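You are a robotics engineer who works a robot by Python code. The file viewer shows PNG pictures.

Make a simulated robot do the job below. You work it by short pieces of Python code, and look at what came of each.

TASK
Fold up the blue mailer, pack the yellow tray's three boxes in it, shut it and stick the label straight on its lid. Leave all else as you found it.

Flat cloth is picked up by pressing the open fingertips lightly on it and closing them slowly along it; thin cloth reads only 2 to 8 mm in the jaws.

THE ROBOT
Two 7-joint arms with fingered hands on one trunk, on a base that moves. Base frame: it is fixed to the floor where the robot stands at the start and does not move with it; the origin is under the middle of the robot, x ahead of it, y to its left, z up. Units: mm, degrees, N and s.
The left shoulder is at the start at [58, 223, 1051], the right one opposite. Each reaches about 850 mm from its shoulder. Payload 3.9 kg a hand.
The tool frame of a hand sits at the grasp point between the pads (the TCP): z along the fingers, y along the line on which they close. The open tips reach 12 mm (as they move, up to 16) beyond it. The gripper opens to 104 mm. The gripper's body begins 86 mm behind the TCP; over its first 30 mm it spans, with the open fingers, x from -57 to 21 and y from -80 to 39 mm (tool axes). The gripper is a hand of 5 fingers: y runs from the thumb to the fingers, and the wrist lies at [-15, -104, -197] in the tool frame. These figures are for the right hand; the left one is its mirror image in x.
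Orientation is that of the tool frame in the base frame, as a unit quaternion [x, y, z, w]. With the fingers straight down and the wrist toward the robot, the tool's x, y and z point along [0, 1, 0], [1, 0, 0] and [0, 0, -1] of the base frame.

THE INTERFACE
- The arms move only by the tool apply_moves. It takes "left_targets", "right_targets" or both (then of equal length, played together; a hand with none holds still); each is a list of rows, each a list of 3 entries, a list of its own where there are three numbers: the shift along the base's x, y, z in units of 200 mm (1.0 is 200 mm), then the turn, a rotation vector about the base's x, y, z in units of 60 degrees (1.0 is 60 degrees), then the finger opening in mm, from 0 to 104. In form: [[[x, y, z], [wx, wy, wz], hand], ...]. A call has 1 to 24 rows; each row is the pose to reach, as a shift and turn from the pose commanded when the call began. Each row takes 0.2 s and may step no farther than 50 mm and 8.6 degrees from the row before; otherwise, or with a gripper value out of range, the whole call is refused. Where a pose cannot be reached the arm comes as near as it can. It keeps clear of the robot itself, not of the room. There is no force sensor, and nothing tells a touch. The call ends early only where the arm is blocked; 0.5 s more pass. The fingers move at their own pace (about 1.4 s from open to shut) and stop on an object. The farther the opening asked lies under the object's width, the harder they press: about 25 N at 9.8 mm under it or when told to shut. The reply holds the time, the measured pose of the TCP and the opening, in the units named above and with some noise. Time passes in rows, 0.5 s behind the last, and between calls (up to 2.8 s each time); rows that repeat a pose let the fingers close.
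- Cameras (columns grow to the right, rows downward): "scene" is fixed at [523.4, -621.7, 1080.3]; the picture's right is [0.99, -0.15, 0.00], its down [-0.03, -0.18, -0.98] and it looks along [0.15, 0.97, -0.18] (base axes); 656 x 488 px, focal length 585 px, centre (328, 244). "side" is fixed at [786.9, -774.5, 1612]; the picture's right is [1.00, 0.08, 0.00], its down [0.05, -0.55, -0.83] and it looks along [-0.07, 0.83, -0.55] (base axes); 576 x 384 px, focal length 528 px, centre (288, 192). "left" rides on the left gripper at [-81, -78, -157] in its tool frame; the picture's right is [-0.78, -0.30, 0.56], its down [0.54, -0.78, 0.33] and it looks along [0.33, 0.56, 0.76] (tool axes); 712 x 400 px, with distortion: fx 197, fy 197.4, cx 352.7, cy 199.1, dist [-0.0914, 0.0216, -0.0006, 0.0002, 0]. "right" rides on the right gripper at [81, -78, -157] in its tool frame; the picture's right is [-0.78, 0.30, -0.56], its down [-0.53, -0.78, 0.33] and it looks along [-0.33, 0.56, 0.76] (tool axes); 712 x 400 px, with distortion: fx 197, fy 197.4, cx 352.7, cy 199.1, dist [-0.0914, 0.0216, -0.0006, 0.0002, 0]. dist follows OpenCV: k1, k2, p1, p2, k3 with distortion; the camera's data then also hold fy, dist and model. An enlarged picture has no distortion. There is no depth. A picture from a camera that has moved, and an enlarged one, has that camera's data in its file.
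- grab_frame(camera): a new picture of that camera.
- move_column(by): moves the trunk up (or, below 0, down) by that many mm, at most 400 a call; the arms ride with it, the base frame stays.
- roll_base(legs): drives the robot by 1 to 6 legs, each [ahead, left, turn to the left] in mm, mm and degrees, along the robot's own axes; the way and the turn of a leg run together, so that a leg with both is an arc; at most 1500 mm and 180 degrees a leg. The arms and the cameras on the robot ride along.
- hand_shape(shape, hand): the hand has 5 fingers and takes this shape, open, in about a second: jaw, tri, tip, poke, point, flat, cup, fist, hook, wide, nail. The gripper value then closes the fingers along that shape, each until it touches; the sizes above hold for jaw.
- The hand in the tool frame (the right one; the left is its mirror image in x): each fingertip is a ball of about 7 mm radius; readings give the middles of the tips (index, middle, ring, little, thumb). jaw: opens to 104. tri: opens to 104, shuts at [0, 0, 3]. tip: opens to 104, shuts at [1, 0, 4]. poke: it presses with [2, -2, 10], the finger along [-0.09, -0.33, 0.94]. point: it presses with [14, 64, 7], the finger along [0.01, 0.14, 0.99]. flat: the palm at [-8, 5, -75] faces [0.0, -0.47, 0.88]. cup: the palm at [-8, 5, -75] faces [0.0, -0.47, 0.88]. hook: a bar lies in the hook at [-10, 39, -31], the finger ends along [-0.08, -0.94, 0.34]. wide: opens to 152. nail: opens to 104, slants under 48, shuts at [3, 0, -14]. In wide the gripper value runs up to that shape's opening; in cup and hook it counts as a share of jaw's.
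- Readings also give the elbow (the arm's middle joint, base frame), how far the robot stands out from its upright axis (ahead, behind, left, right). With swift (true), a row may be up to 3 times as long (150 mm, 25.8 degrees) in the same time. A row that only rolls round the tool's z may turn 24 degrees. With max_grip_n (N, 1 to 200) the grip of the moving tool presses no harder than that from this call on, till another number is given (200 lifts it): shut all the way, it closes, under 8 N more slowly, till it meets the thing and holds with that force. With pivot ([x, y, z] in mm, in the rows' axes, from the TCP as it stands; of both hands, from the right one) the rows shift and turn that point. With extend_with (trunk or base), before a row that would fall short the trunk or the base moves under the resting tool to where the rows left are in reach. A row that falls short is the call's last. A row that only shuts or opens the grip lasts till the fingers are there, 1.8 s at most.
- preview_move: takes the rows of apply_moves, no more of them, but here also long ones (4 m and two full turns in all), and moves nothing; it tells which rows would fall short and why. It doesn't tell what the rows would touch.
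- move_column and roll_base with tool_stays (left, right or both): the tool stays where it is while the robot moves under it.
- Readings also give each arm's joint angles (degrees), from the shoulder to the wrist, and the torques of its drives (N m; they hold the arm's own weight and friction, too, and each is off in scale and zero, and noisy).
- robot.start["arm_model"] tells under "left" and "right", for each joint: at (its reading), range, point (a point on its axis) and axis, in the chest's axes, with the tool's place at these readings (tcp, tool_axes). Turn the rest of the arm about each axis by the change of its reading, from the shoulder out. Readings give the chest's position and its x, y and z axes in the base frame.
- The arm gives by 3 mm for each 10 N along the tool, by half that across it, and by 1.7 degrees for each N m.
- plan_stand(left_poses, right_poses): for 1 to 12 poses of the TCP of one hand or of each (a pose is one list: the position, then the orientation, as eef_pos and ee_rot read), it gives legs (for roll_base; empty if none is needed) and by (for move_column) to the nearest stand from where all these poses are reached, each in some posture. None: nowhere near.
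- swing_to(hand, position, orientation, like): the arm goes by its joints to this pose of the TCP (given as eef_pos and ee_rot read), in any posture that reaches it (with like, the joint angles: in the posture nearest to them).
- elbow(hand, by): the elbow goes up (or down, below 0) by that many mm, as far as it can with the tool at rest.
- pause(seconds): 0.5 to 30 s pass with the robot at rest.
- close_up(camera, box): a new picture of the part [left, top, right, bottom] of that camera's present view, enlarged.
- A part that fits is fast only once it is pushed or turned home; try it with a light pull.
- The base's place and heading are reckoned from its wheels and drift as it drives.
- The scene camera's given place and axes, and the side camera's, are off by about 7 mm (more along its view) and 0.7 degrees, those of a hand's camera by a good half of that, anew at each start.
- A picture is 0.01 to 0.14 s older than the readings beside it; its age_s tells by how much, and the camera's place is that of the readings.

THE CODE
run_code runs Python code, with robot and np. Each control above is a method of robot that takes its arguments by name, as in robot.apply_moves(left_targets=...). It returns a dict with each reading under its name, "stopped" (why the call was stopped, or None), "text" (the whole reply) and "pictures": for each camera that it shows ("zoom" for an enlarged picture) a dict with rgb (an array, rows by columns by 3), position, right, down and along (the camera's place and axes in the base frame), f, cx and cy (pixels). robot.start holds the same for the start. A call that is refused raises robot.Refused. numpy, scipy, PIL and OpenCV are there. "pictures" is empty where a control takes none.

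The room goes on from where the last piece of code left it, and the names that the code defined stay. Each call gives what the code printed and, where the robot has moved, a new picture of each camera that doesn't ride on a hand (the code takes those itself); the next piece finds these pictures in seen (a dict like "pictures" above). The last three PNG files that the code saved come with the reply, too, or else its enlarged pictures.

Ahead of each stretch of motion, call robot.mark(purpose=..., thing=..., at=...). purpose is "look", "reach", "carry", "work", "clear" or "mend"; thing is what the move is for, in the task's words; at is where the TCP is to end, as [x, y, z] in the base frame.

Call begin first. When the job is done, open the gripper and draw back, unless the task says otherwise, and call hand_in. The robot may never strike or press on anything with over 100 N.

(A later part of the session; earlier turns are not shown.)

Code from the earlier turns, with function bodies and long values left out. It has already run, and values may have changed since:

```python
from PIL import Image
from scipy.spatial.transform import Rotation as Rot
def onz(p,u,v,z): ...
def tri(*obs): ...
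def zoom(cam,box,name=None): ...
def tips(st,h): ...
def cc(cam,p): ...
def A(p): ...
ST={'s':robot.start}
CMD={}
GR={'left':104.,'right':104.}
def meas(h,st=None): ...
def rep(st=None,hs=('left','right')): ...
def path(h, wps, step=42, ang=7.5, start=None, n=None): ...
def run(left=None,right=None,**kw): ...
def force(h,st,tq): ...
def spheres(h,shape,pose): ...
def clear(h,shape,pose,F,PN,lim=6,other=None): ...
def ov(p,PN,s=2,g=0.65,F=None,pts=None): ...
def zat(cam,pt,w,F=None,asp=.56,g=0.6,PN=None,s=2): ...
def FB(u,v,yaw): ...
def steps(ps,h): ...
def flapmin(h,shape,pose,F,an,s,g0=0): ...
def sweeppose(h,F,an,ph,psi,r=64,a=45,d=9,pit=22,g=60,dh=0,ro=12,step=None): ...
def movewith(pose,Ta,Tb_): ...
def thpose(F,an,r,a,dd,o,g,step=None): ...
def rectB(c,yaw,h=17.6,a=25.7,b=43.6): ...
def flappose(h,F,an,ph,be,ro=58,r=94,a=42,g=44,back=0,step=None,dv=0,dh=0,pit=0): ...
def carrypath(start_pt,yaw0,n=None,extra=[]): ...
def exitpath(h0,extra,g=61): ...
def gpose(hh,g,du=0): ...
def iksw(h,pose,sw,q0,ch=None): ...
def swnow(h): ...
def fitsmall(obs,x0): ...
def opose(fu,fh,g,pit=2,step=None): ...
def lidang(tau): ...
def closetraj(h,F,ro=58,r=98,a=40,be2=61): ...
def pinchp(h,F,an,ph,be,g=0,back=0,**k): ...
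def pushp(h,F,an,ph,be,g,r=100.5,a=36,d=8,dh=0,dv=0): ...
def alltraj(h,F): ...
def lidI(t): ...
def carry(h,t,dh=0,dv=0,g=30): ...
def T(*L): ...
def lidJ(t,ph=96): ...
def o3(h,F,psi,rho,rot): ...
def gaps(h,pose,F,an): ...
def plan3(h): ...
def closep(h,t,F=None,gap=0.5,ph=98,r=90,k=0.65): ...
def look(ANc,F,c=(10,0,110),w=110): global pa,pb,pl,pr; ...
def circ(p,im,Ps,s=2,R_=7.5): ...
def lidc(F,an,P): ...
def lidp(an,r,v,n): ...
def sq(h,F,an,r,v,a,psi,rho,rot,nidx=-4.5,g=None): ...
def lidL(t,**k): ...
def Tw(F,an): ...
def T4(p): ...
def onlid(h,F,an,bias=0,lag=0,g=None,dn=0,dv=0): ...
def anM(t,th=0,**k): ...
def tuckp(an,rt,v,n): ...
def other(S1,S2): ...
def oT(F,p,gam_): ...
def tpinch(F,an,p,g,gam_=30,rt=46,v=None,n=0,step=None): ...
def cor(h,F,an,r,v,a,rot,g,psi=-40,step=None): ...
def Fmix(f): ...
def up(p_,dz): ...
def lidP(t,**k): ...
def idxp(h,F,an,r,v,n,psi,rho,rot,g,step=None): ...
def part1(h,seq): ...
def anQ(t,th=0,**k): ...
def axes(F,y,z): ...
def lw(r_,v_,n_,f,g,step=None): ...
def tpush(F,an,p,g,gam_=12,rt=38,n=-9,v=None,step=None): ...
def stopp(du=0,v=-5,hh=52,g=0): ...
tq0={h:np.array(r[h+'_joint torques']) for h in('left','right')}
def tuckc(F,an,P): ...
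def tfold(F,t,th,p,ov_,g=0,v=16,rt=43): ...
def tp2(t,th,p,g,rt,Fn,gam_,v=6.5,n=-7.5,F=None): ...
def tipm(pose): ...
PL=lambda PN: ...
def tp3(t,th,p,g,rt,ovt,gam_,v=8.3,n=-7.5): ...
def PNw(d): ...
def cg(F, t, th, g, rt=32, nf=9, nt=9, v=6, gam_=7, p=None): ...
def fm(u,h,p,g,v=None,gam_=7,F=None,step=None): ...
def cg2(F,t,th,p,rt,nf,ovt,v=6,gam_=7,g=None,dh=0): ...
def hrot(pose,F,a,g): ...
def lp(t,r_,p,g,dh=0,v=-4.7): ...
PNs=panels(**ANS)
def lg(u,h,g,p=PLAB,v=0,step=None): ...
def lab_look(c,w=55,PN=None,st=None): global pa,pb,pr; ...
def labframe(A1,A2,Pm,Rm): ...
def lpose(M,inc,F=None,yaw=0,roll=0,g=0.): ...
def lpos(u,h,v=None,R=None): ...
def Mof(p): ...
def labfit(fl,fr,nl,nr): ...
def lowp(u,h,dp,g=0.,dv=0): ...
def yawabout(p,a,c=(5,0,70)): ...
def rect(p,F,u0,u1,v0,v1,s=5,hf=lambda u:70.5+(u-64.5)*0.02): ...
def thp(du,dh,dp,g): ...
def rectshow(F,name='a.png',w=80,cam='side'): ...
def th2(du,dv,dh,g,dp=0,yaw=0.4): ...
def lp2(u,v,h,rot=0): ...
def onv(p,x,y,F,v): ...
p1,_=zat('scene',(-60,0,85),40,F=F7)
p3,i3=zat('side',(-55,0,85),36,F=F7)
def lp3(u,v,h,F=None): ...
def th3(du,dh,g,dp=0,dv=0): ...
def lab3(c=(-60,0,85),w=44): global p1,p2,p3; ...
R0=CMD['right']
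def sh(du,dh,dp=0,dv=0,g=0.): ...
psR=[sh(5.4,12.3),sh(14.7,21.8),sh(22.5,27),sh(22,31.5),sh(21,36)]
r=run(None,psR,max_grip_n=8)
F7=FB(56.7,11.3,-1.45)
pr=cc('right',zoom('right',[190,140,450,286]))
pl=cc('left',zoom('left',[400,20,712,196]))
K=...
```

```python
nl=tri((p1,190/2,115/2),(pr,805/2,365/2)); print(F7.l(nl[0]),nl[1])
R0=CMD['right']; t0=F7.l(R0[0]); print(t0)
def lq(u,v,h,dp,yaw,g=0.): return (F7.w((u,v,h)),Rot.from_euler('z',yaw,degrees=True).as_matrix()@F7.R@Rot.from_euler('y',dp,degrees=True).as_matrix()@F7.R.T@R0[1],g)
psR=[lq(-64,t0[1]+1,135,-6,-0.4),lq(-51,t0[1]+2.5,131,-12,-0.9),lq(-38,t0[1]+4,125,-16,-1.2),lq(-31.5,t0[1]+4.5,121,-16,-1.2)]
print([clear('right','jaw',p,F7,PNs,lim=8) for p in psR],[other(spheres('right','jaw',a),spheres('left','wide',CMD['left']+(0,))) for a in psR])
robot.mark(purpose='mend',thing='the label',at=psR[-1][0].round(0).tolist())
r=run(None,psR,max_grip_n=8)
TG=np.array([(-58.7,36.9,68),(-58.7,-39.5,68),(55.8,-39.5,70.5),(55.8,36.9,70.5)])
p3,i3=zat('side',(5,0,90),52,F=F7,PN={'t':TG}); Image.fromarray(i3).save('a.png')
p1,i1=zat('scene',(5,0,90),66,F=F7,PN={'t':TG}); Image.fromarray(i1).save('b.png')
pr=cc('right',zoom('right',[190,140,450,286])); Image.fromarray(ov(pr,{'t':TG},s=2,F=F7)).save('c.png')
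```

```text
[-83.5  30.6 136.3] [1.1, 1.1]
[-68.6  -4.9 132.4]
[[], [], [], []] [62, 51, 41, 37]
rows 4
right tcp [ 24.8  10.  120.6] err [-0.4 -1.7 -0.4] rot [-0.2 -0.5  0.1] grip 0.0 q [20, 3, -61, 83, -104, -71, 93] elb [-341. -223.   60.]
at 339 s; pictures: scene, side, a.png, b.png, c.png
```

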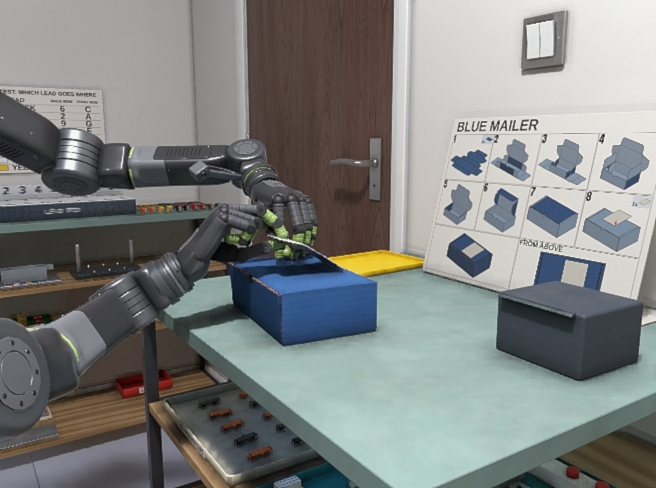

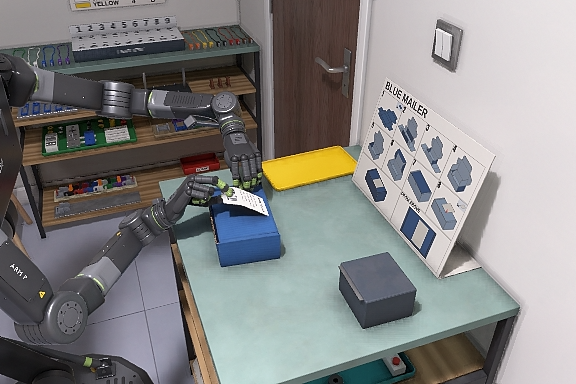

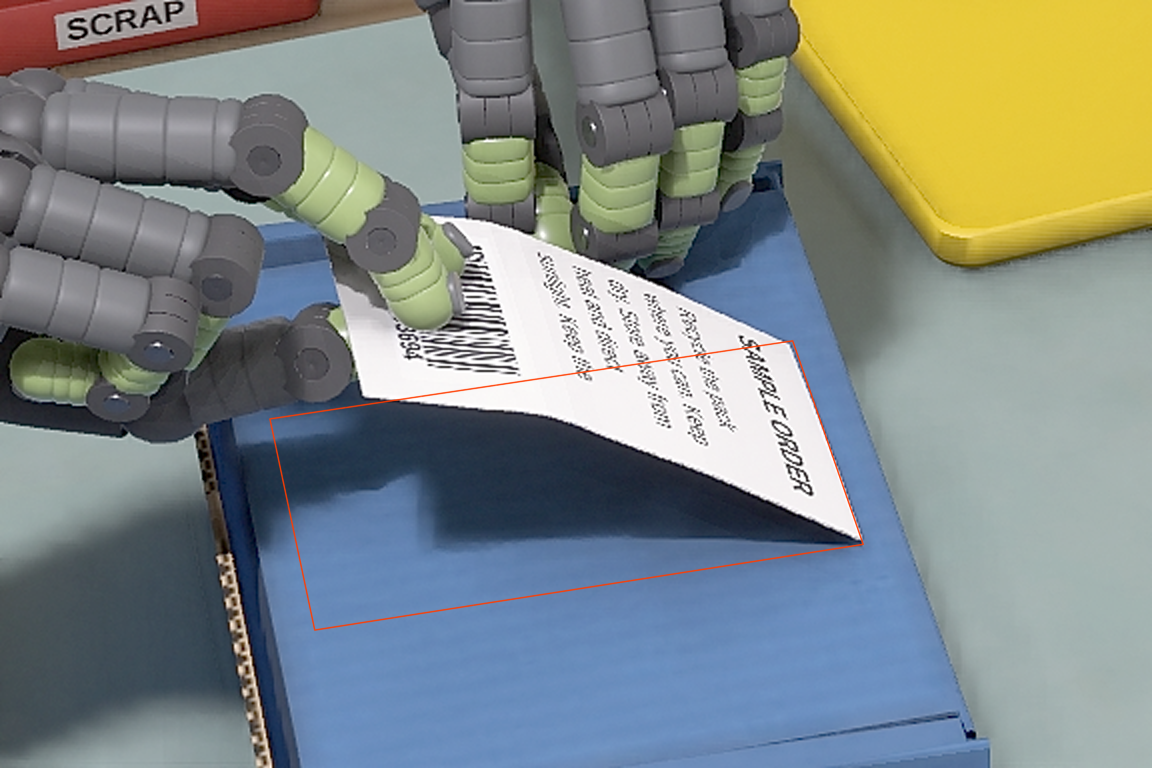

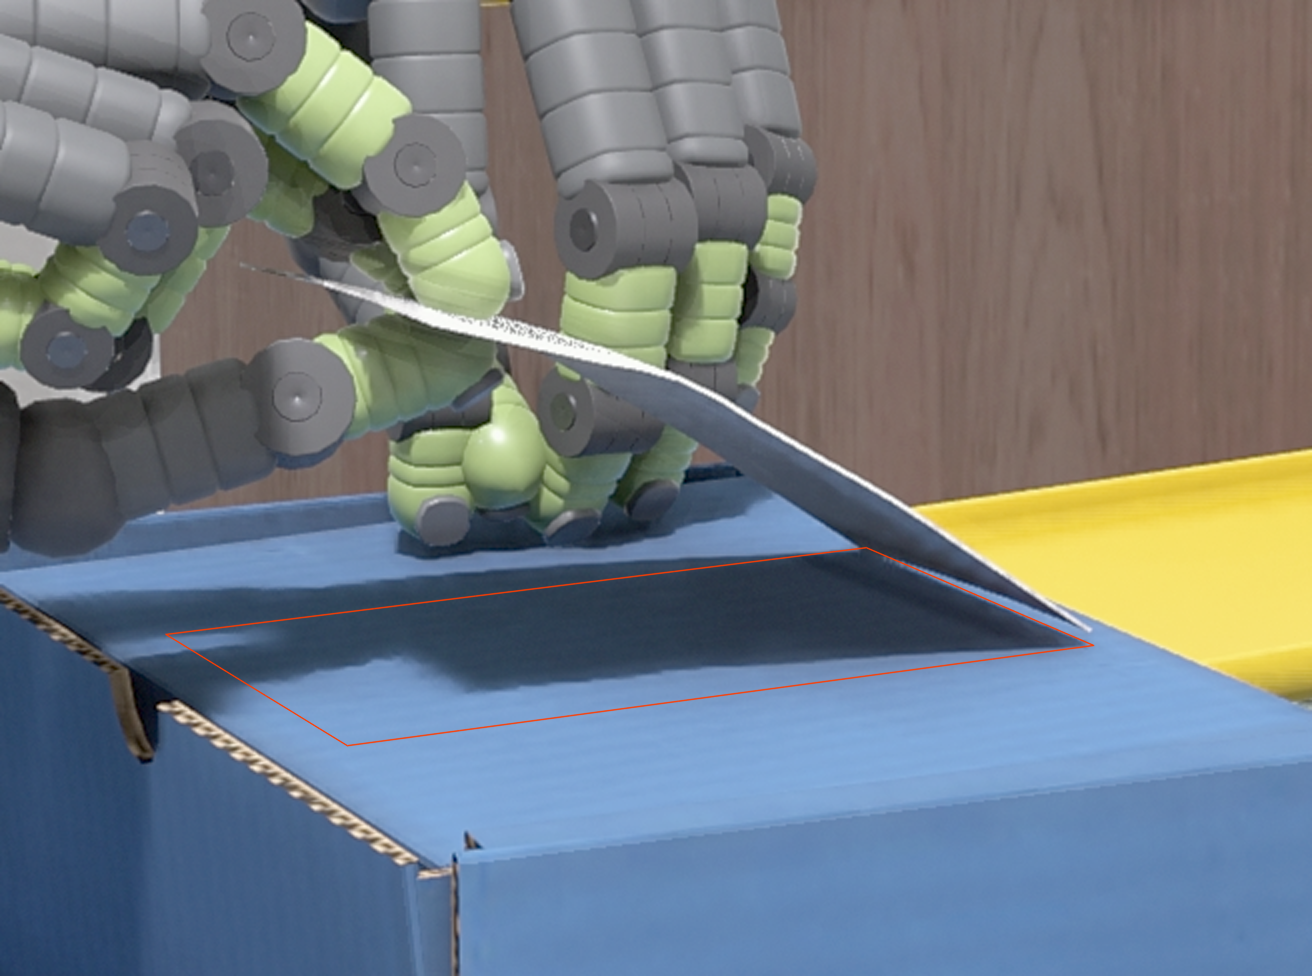

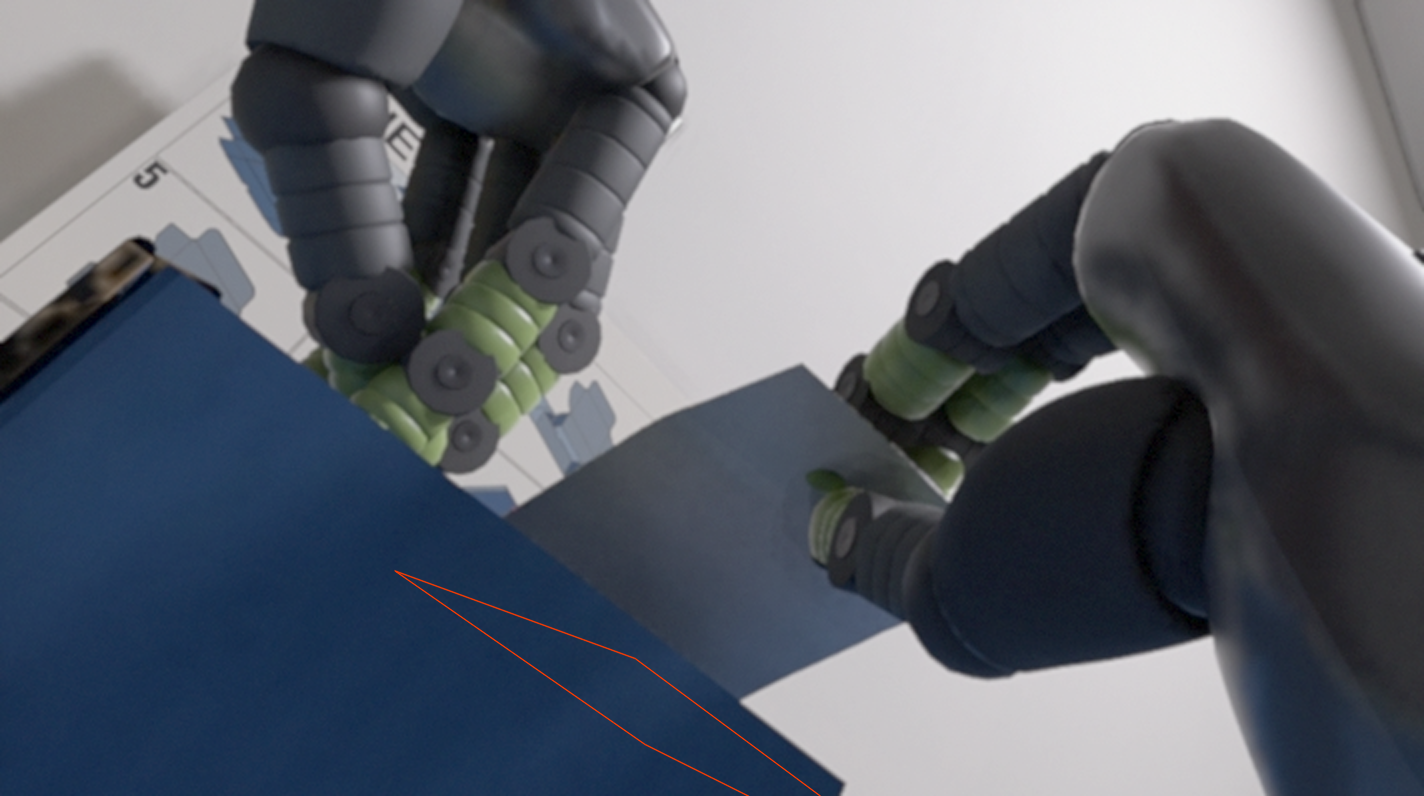

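```python
R0=CMD['right']; t0=F7.l(R0[0]); print(t0)
def lq(u,h,dp,roll=1.3,g=0.,dv=0.5): return (F7.w((u,t0[1]+dv,h)),F7.R@Rot.from_euler('y',dp,degrees=True).as_matrix()@Rot.from_euler('x',roll,degrees=True).as_matrix()@F7.R.T@R0[1],g)
psR=[lq(-34.4,114,2.5,0.8),lq(-37.3,106.5,8),lq(-37.8,98,16),lq(-37.3,92.5,24),lq(-35.6,90,32)]
print([clear('right','jaw',p,F7,PNs,lim=8) for p in psR],[other(spheres('right','jaw',a),spheres('left','wide',CMD['left']+(0,))) for a in psR],steps(psR,'right'))
robot.mark(purpose='carry',thing='the label',at=psR[-1][0].round(0).tolist())
r=run(None,psR,max_grip_n=8)
print([F7.l(P).round(1) for P in tips(r,'right')],np.array(r['right_fingertips']).round(1)[[0,1,4]])
lab3(c=(-5,0,80),w=56)
```

```text
[-31.5  -0.4 121. ]
[['thumb-front:8'], ['thumb-front:6'], ['thumb-front:4', 'thumb-lid:7', 'thumb-tuck:7'], ['thumb-front:3', 'thumb-lid:5', 'thumb-tuck:5'], ['thumb-front:5', 'thumb-lid:6', 'thumb-tuck:7']] [37, 38, 37, 35, 32] (np.float64(8.514693182963198), np.float64(8.000000000000009))
rows 5
right tcp [21.3 12.6 87. ] err [ 0.1  0.3 -3. ] rot [-0.2 -0.3  0. ] grip 0.0 q [16, -1, -53, 100, -68, -66, 57] elb [-369. -203.   56.]
[array([-27.8,   7.8,  86.4]), array([-32.2,  -9.1,  89.8]), array([-91.1,  -9.7, 130.6]), array([-95.7, -20.2, 134.5]), array([-37.3,  -0.6,  78.9])] [[ 8.3  5.1  4.5]
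 [-9.4  3.5  2.9]
 [ 0.5 -7.4  3.8]]
at 340 s; pictures: scene, side, a.png, b.png, c.png
```

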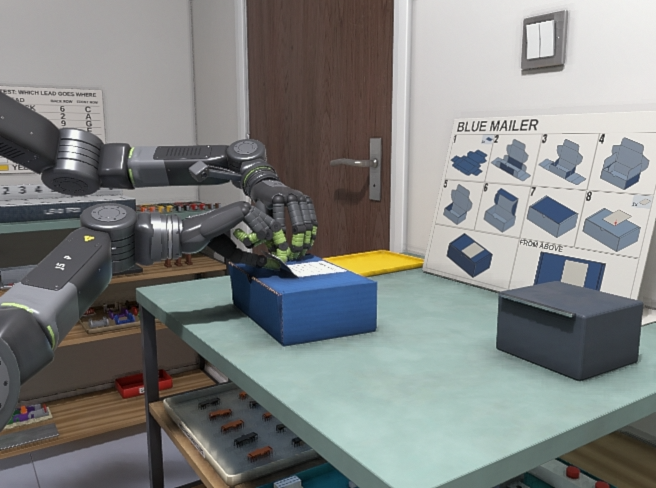

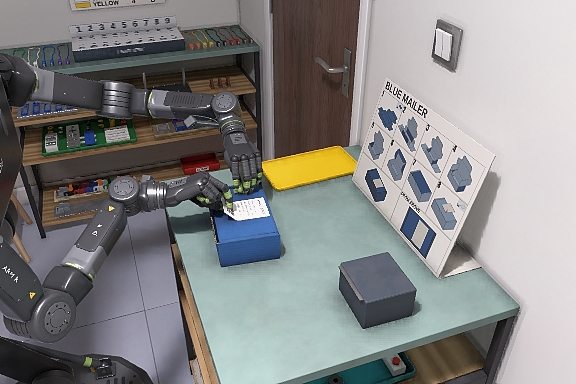

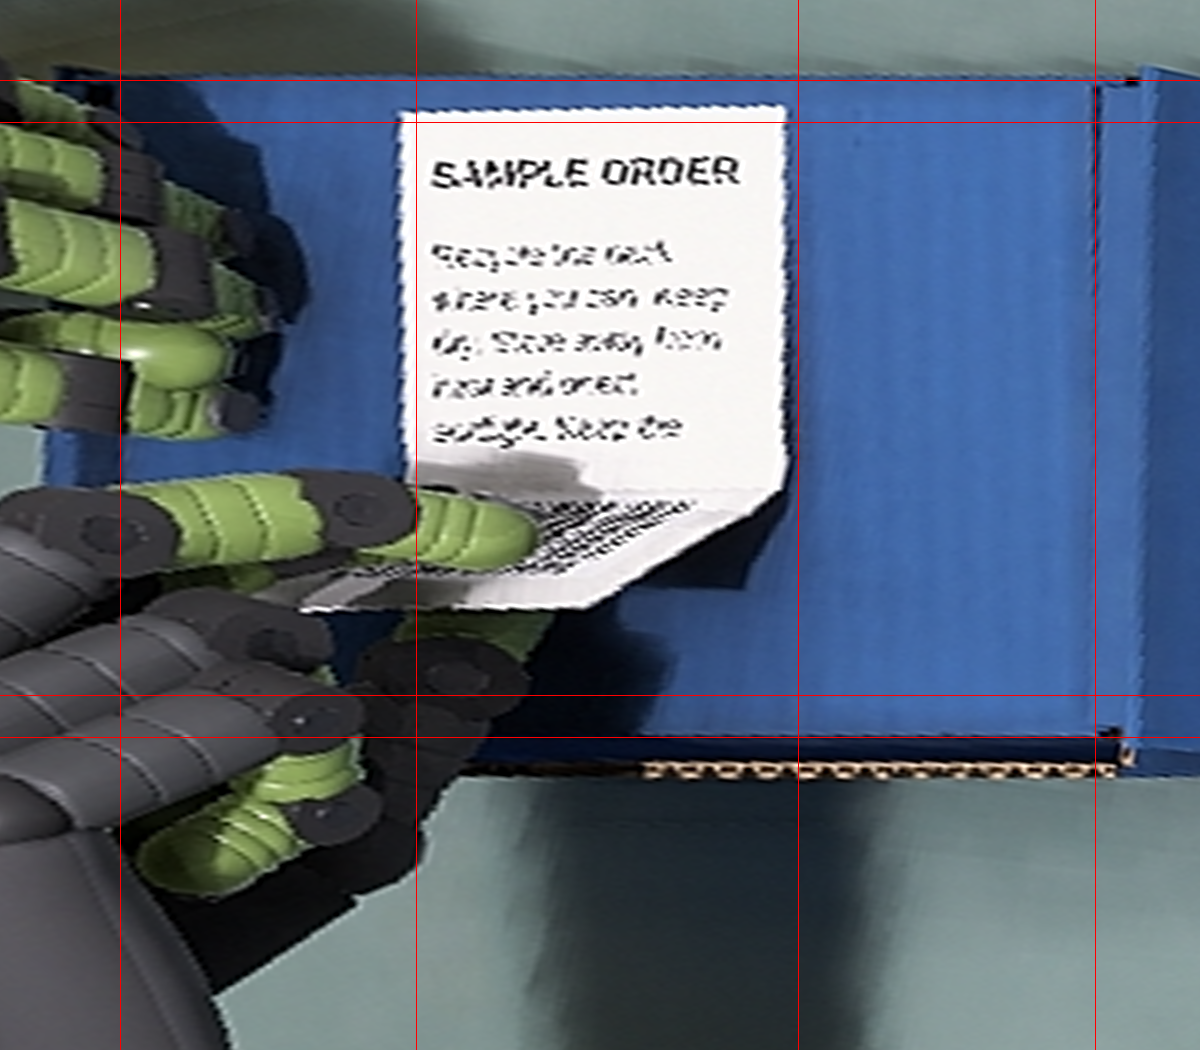

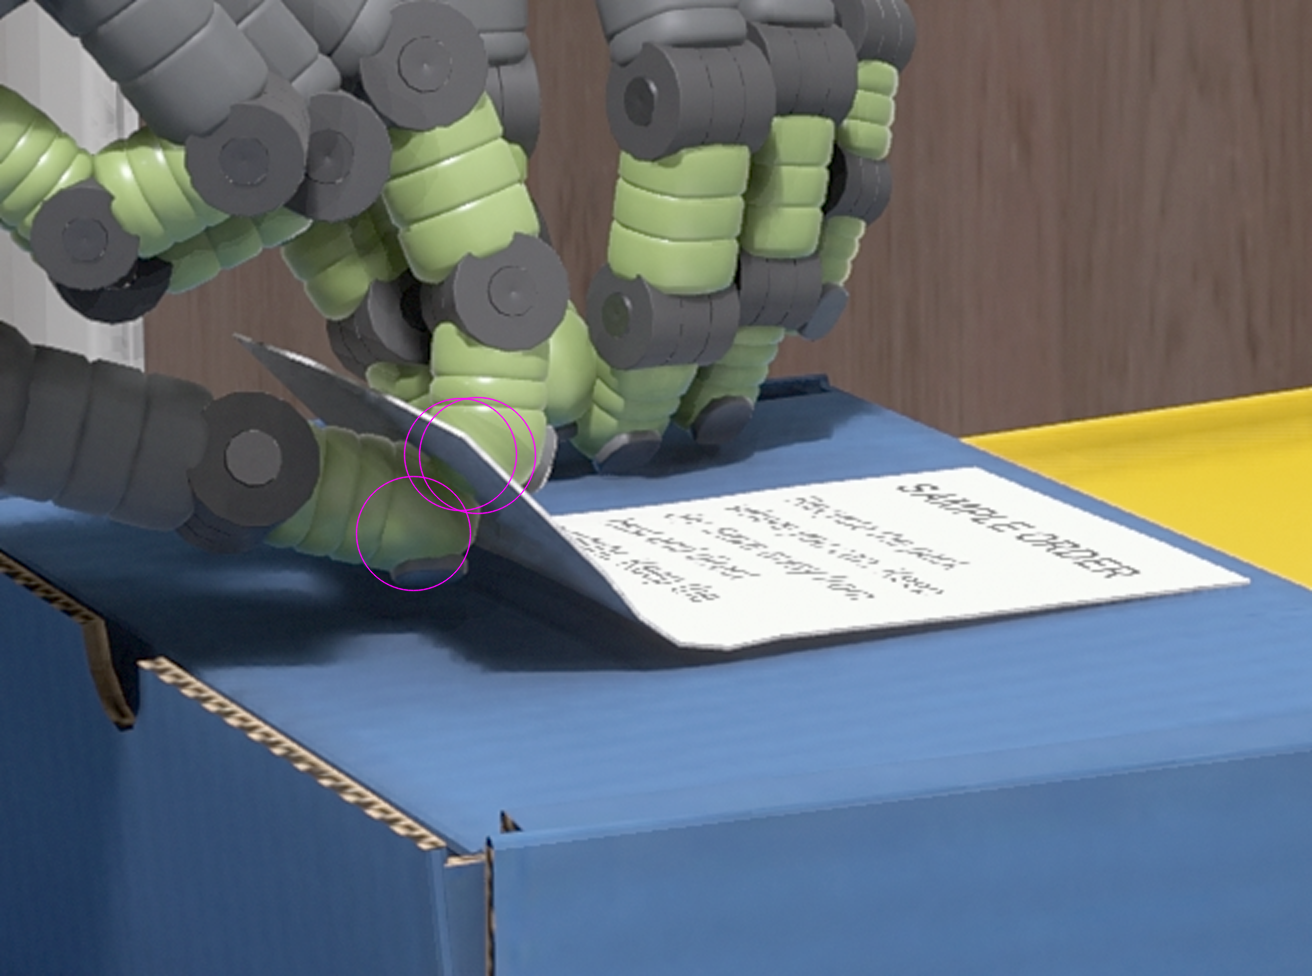

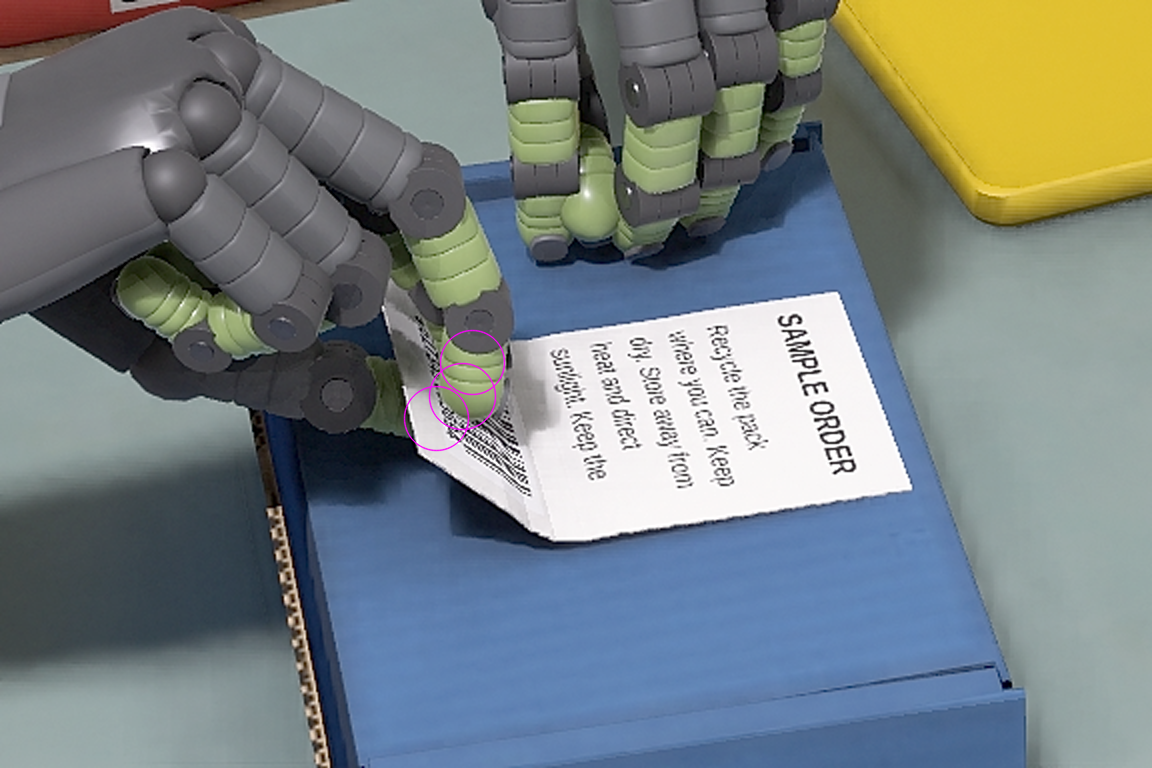

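```python
psL=[lp3(-4,66,82),lp3(2,52,94),lp3(8,22,95),lp3(10,2,88),lp3(10,-1,77),lp3(10,-1,71),lp3(10,-1,67.5),lp3(10,-1,67.5)]
SR={k:v for k,v in spheres('right','jaw',meas('right')+(0,)).items() if k not in('ring','little')}
print([other(SR,spheres('left','wide',b)) for b in psL])
robot.mark(purpose='work',thing='the label',at=psL[-1][0].round(0).tolist())
r=run(psL,None)
print([F7.l(P).round(1) for P in tips(r,'left')],force('left',r,tq0['left'])); rep(hs=['right'])
lab3(c=(-5,0,80),w=56)
```

```text
[32, 25, 20, 24, 26, 26, 26, 26]
rows 8
left tcp [72.9 11.8 81. ] err [ 0.1 -0.8 11.4] rot [-0.7 -0.6  0.2] grip 0.0 q [60, 23, -58, 62, 113, -61, -66] elb [-183.  331.  220.]
[array([ 8.5,  1.4, 79.8]), array([28.1, -0.8, 78.5]), array([43.6, -0.1, 80.6]), array([58.4,  6.8, 90.4]), array([18.6, -3.7, 85.3])] [-3.2  2.1 15.4]
right tcp [21.1 12.6 87.4] err [-0.   0.4 -2.6] rot [-0.2 -0.4  0.1] grip 0.0 q [16, -1, -53, 99, -68, -66, 57] elb [-368. -199.   56.]
at 342 s; pictures: scene, side, a.png, b.png, c.png
```

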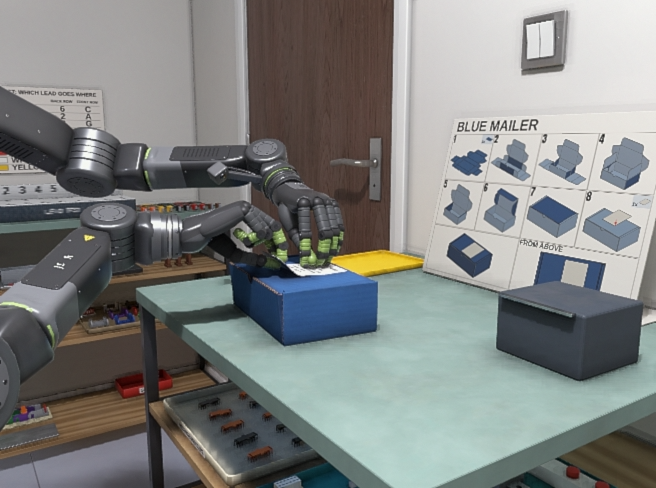

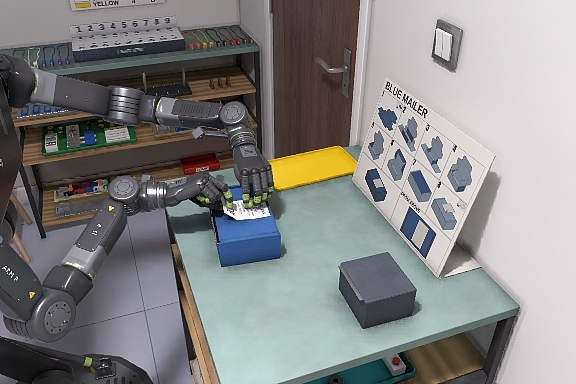

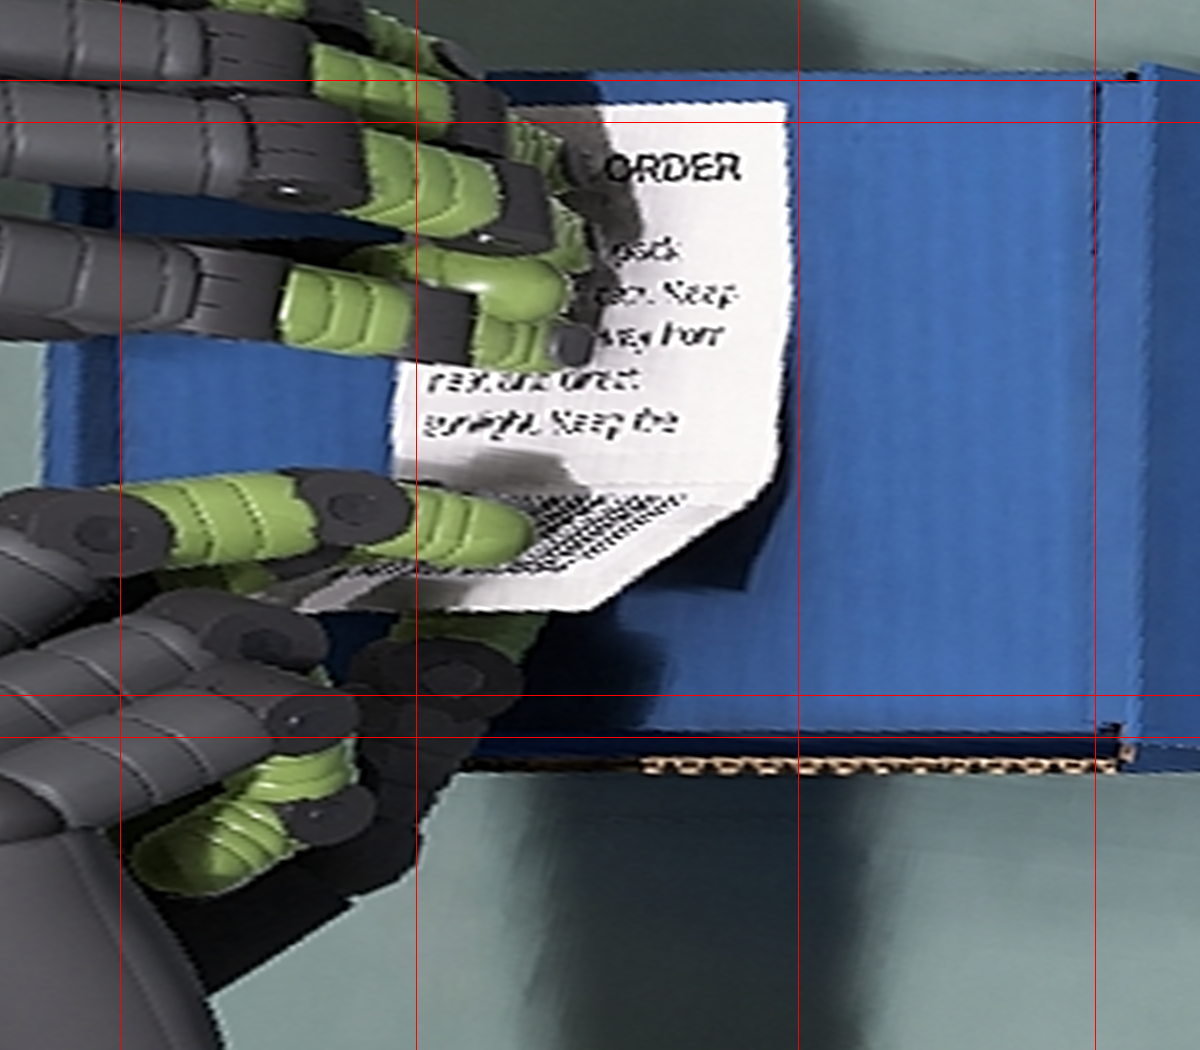

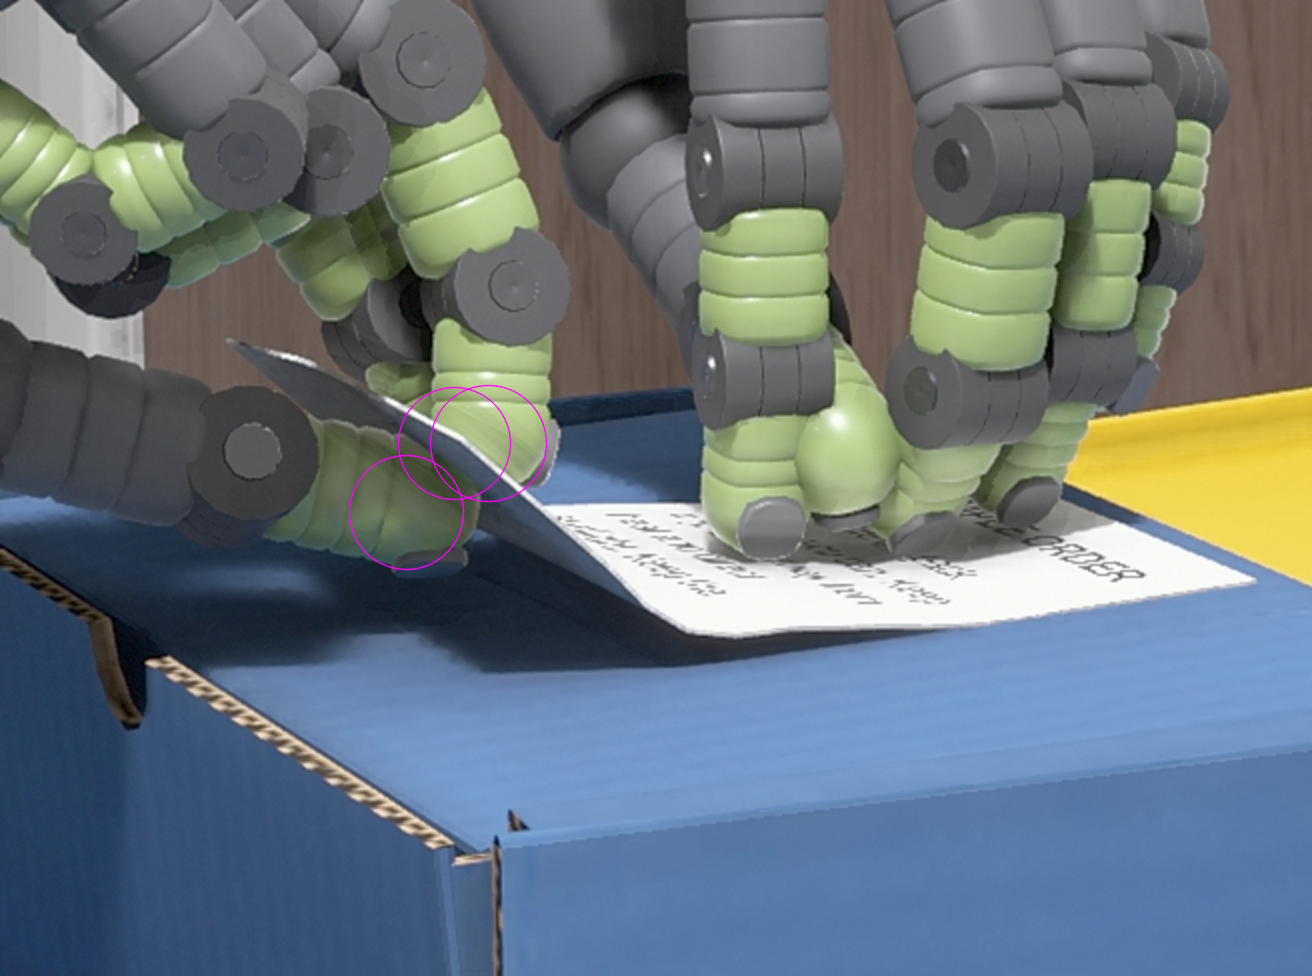

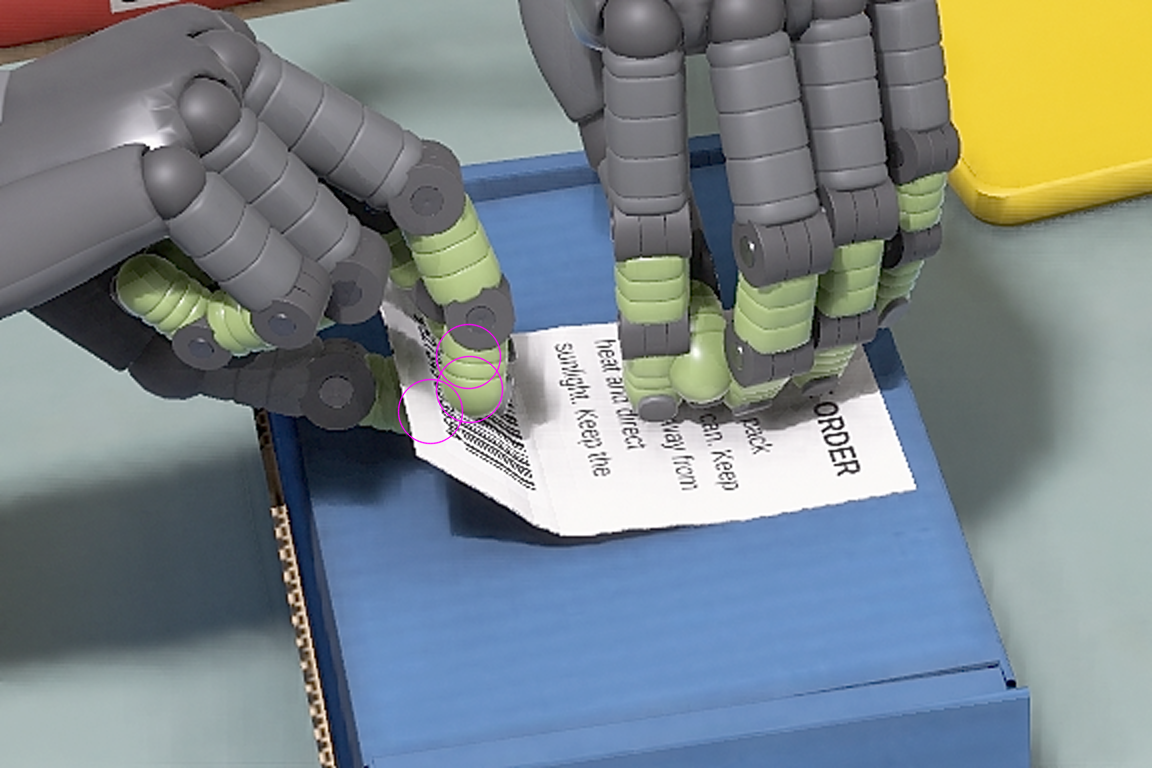

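```python
R0=CMD['right']
def tl(dy,dz,g): return (R0[0]+R0[1]@[0,dy,dz],R0[1],float(g))
psR=[tl(1,0,14),tl(5,0.7,14),tl(8,1.5,14),tl(8,1.5,14)]
robot.mark(purpose='clear',thing='the label',at=psR[-1][0].round(0).tolist())
r=run(None,psR)
print([F7.l(P).round(1) for P in tips(r,'right')],np.array(r['right_fingertips']).round(1)[[0,1,4]],force('left',r,tq0['left']))
lab3(c=(-15,0,80),w=50)
```

```text
rows 4
right tcp [26.2 11.6 94.6] err [-1.2 -0.8 -0.5] rot [-0.2 -0.4  0.1] grip 17.3 q [16, -2, -52, 100, -67, -66, 56] elb [-362. -197.   58.]
[array([-17.8,   7.9, 100.6]), array([-19.8,  -8.7, 104.6]), array([-80.5, -12.4, 131.3]), array([-88.4, -22.1, 135.6]), array([-40. ,  -2.6,  78.5])] [[  8.4  13.4   4. ]
 [ -8.7  13.8   3.8]
 [  0.1 -18.6   3.2]] [-3.   2.3 15.2]
at 343 s; pictures: scene, side, a.png, b.png, c.png
```

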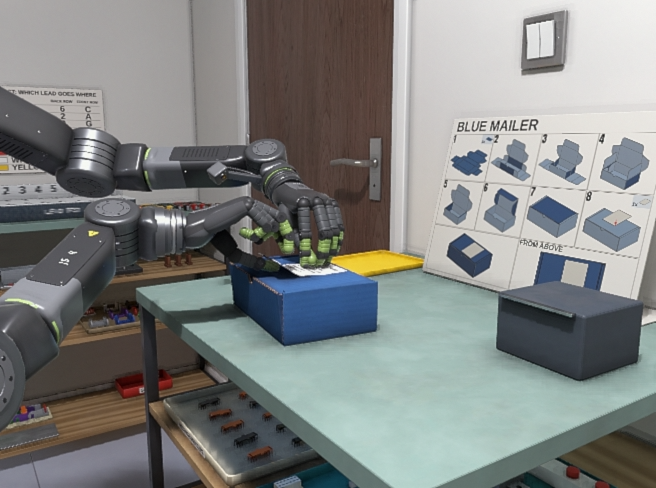

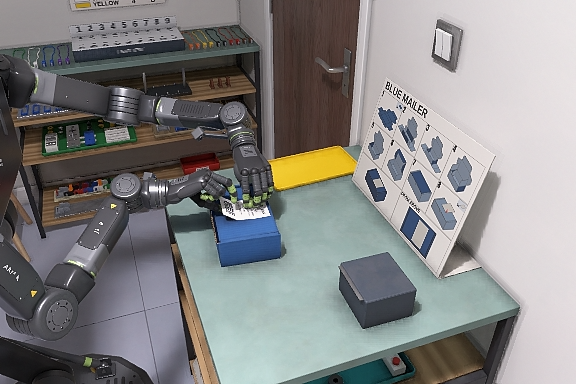

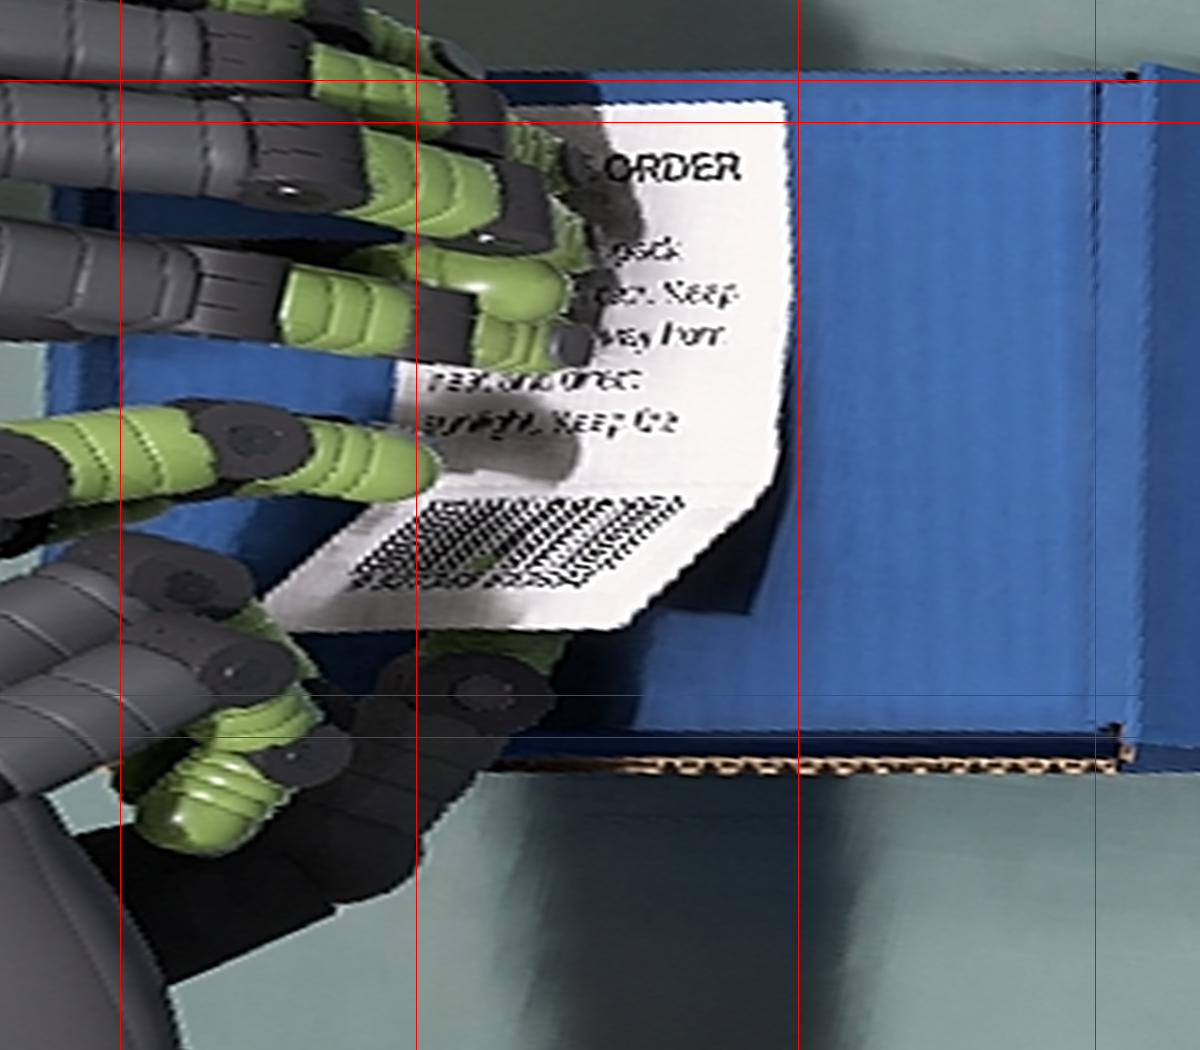

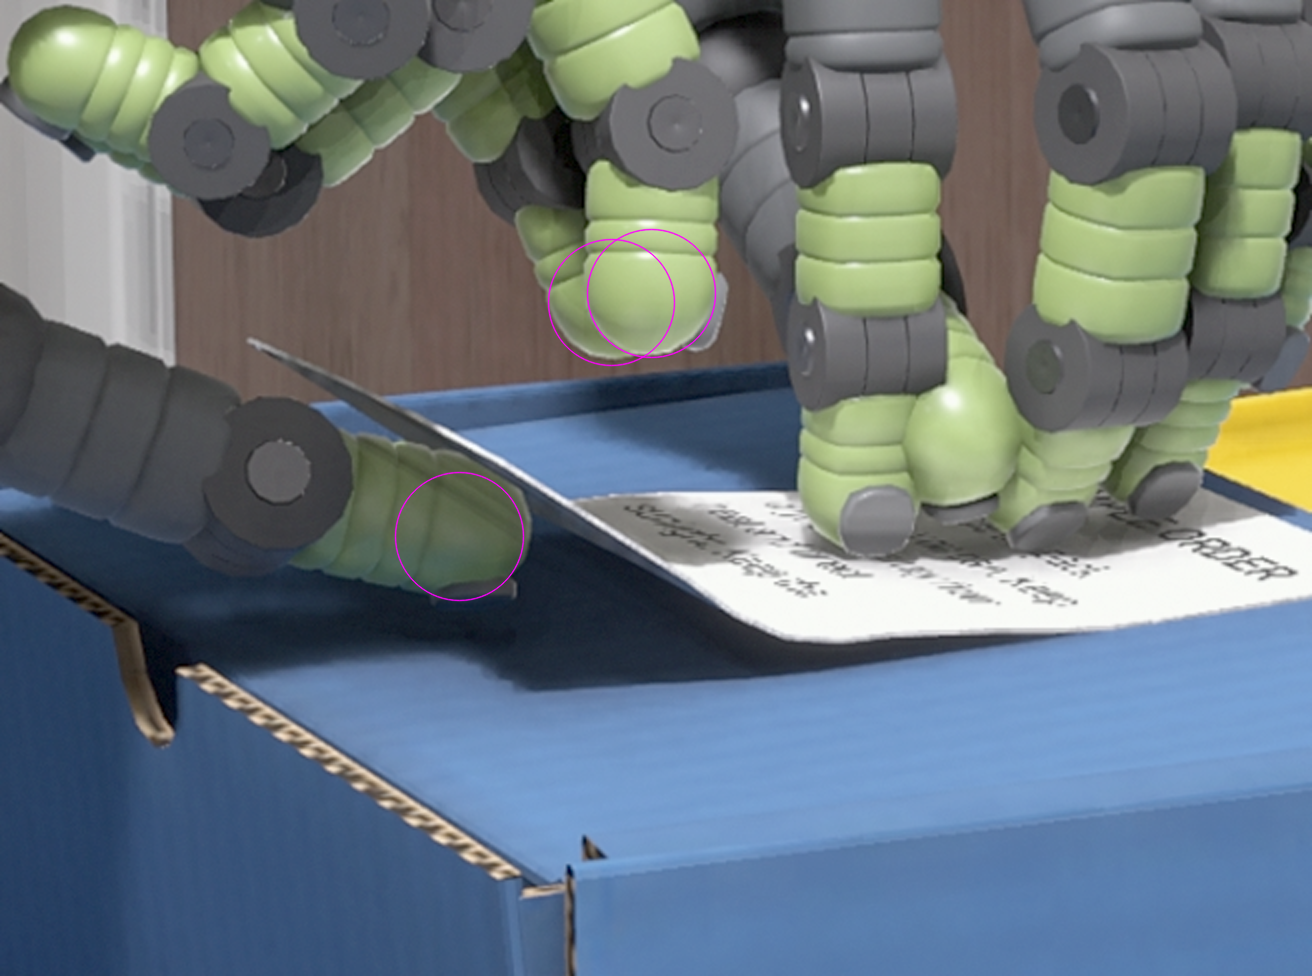

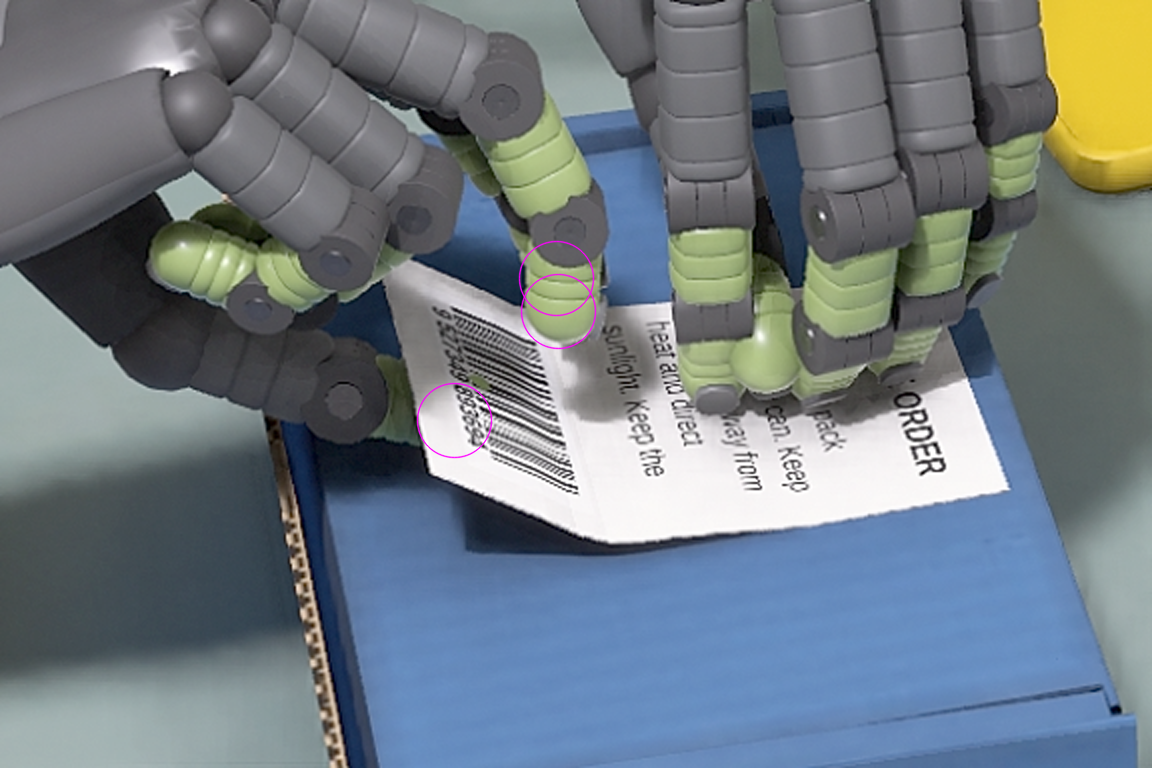

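```python
import inspect
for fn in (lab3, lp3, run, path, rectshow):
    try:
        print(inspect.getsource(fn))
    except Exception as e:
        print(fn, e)
print(CMD['right'][0], CMD['right'][2], CMD['left'][0], CMD['left'][2])
lab3(c=(0,0,75),w=110)
```

```text
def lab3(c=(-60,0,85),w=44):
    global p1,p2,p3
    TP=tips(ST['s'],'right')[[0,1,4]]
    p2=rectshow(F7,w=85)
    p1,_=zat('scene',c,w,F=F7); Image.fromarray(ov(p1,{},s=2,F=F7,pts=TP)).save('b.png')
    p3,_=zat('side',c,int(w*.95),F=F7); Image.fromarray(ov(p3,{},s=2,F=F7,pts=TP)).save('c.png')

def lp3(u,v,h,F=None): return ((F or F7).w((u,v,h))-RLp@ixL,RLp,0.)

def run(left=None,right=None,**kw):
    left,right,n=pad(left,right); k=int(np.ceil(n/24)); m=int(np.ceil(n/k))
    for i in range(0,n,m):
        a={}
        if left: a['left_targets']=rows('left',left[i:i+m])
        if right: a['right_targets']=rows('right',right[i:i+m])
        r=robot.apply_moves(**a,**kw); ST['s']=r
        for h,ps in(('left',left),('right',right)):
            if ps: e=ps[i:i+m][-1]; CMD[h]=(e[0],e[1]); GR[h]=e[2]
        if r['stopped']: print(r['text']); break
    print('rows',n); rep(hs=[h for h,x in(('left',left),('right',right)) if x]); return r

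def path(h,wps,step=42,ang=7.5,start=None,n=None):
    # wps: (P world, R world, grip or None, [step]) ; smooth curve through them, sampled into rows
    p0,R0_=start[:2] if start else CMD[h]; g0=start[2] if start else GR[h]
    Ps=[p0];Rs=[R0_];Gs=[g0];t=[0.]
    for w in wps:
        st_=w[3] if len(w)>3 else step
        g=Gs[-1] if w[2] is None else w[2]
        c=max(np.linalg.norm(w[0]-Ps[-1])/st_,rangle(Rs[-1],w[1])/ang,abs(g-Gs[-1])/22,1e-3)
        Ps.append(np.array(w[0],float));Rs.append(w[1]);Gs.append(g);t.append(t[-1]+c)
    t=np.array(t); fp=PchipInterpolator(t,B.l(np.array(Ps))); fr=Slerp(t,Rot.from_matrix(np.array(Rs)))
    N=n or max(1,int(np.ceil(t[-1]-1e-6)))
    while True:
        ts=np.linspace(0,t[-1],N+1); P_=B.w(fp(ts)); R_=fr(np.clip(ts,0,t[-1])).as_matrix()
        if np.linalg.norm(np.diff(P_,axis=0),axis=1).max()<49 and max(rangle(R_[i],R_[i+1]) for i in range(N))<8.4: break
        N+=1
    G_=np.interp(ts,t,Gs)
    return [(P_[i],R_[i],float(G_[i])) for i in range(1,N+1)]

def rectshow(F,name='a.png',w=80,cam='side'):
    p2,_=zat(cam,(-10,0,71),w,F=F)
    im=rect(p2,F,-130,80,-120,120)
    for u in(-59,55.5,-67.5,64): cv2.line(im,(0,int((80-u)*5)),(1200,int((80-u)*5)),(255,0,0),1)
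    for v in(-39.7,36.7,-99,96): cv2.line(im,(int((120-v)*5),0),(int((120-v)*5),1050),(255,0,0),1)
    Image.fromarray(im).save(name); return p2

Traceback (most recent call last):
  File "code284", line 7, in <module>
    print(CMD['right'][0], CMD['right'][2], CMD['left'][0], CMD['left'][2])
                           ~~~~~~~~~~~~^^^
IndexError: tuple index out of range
at 343 s; pictures: none, as the robot has not moved
```

```python
print(GR, F7.l(CMD['right'][0]), F7.l(CMD['left'][0]))
print(np.round(F7.l(tips(ST['s'],'right')),1)); print(np.round(F7.l(tips(ST['s'],'left')),1))
lab3(c=(-20,0,80),w=60)
```

```text
{'left': 0.0, 'right': 14.0} [-29.3   0.4  95.1] [16.   1.7 69.6]
[[-17.8   7.9 100.6]
 [-19.8  -8.7 104.6]
 [-80.5 -12.4 131.3]
 [-88.4 -22.1 135.6]
 [-40.   -2.6  78.5]]
[[ 8.5  1.5 79.8]
 [28.  -0.7 78.6]
 [43.6  0.  80.6]
 [58.4  7.  90.4]
 [18.5 -3.6 85.3]]
at 343 s; pictures: a.png, b.png, c.png
```

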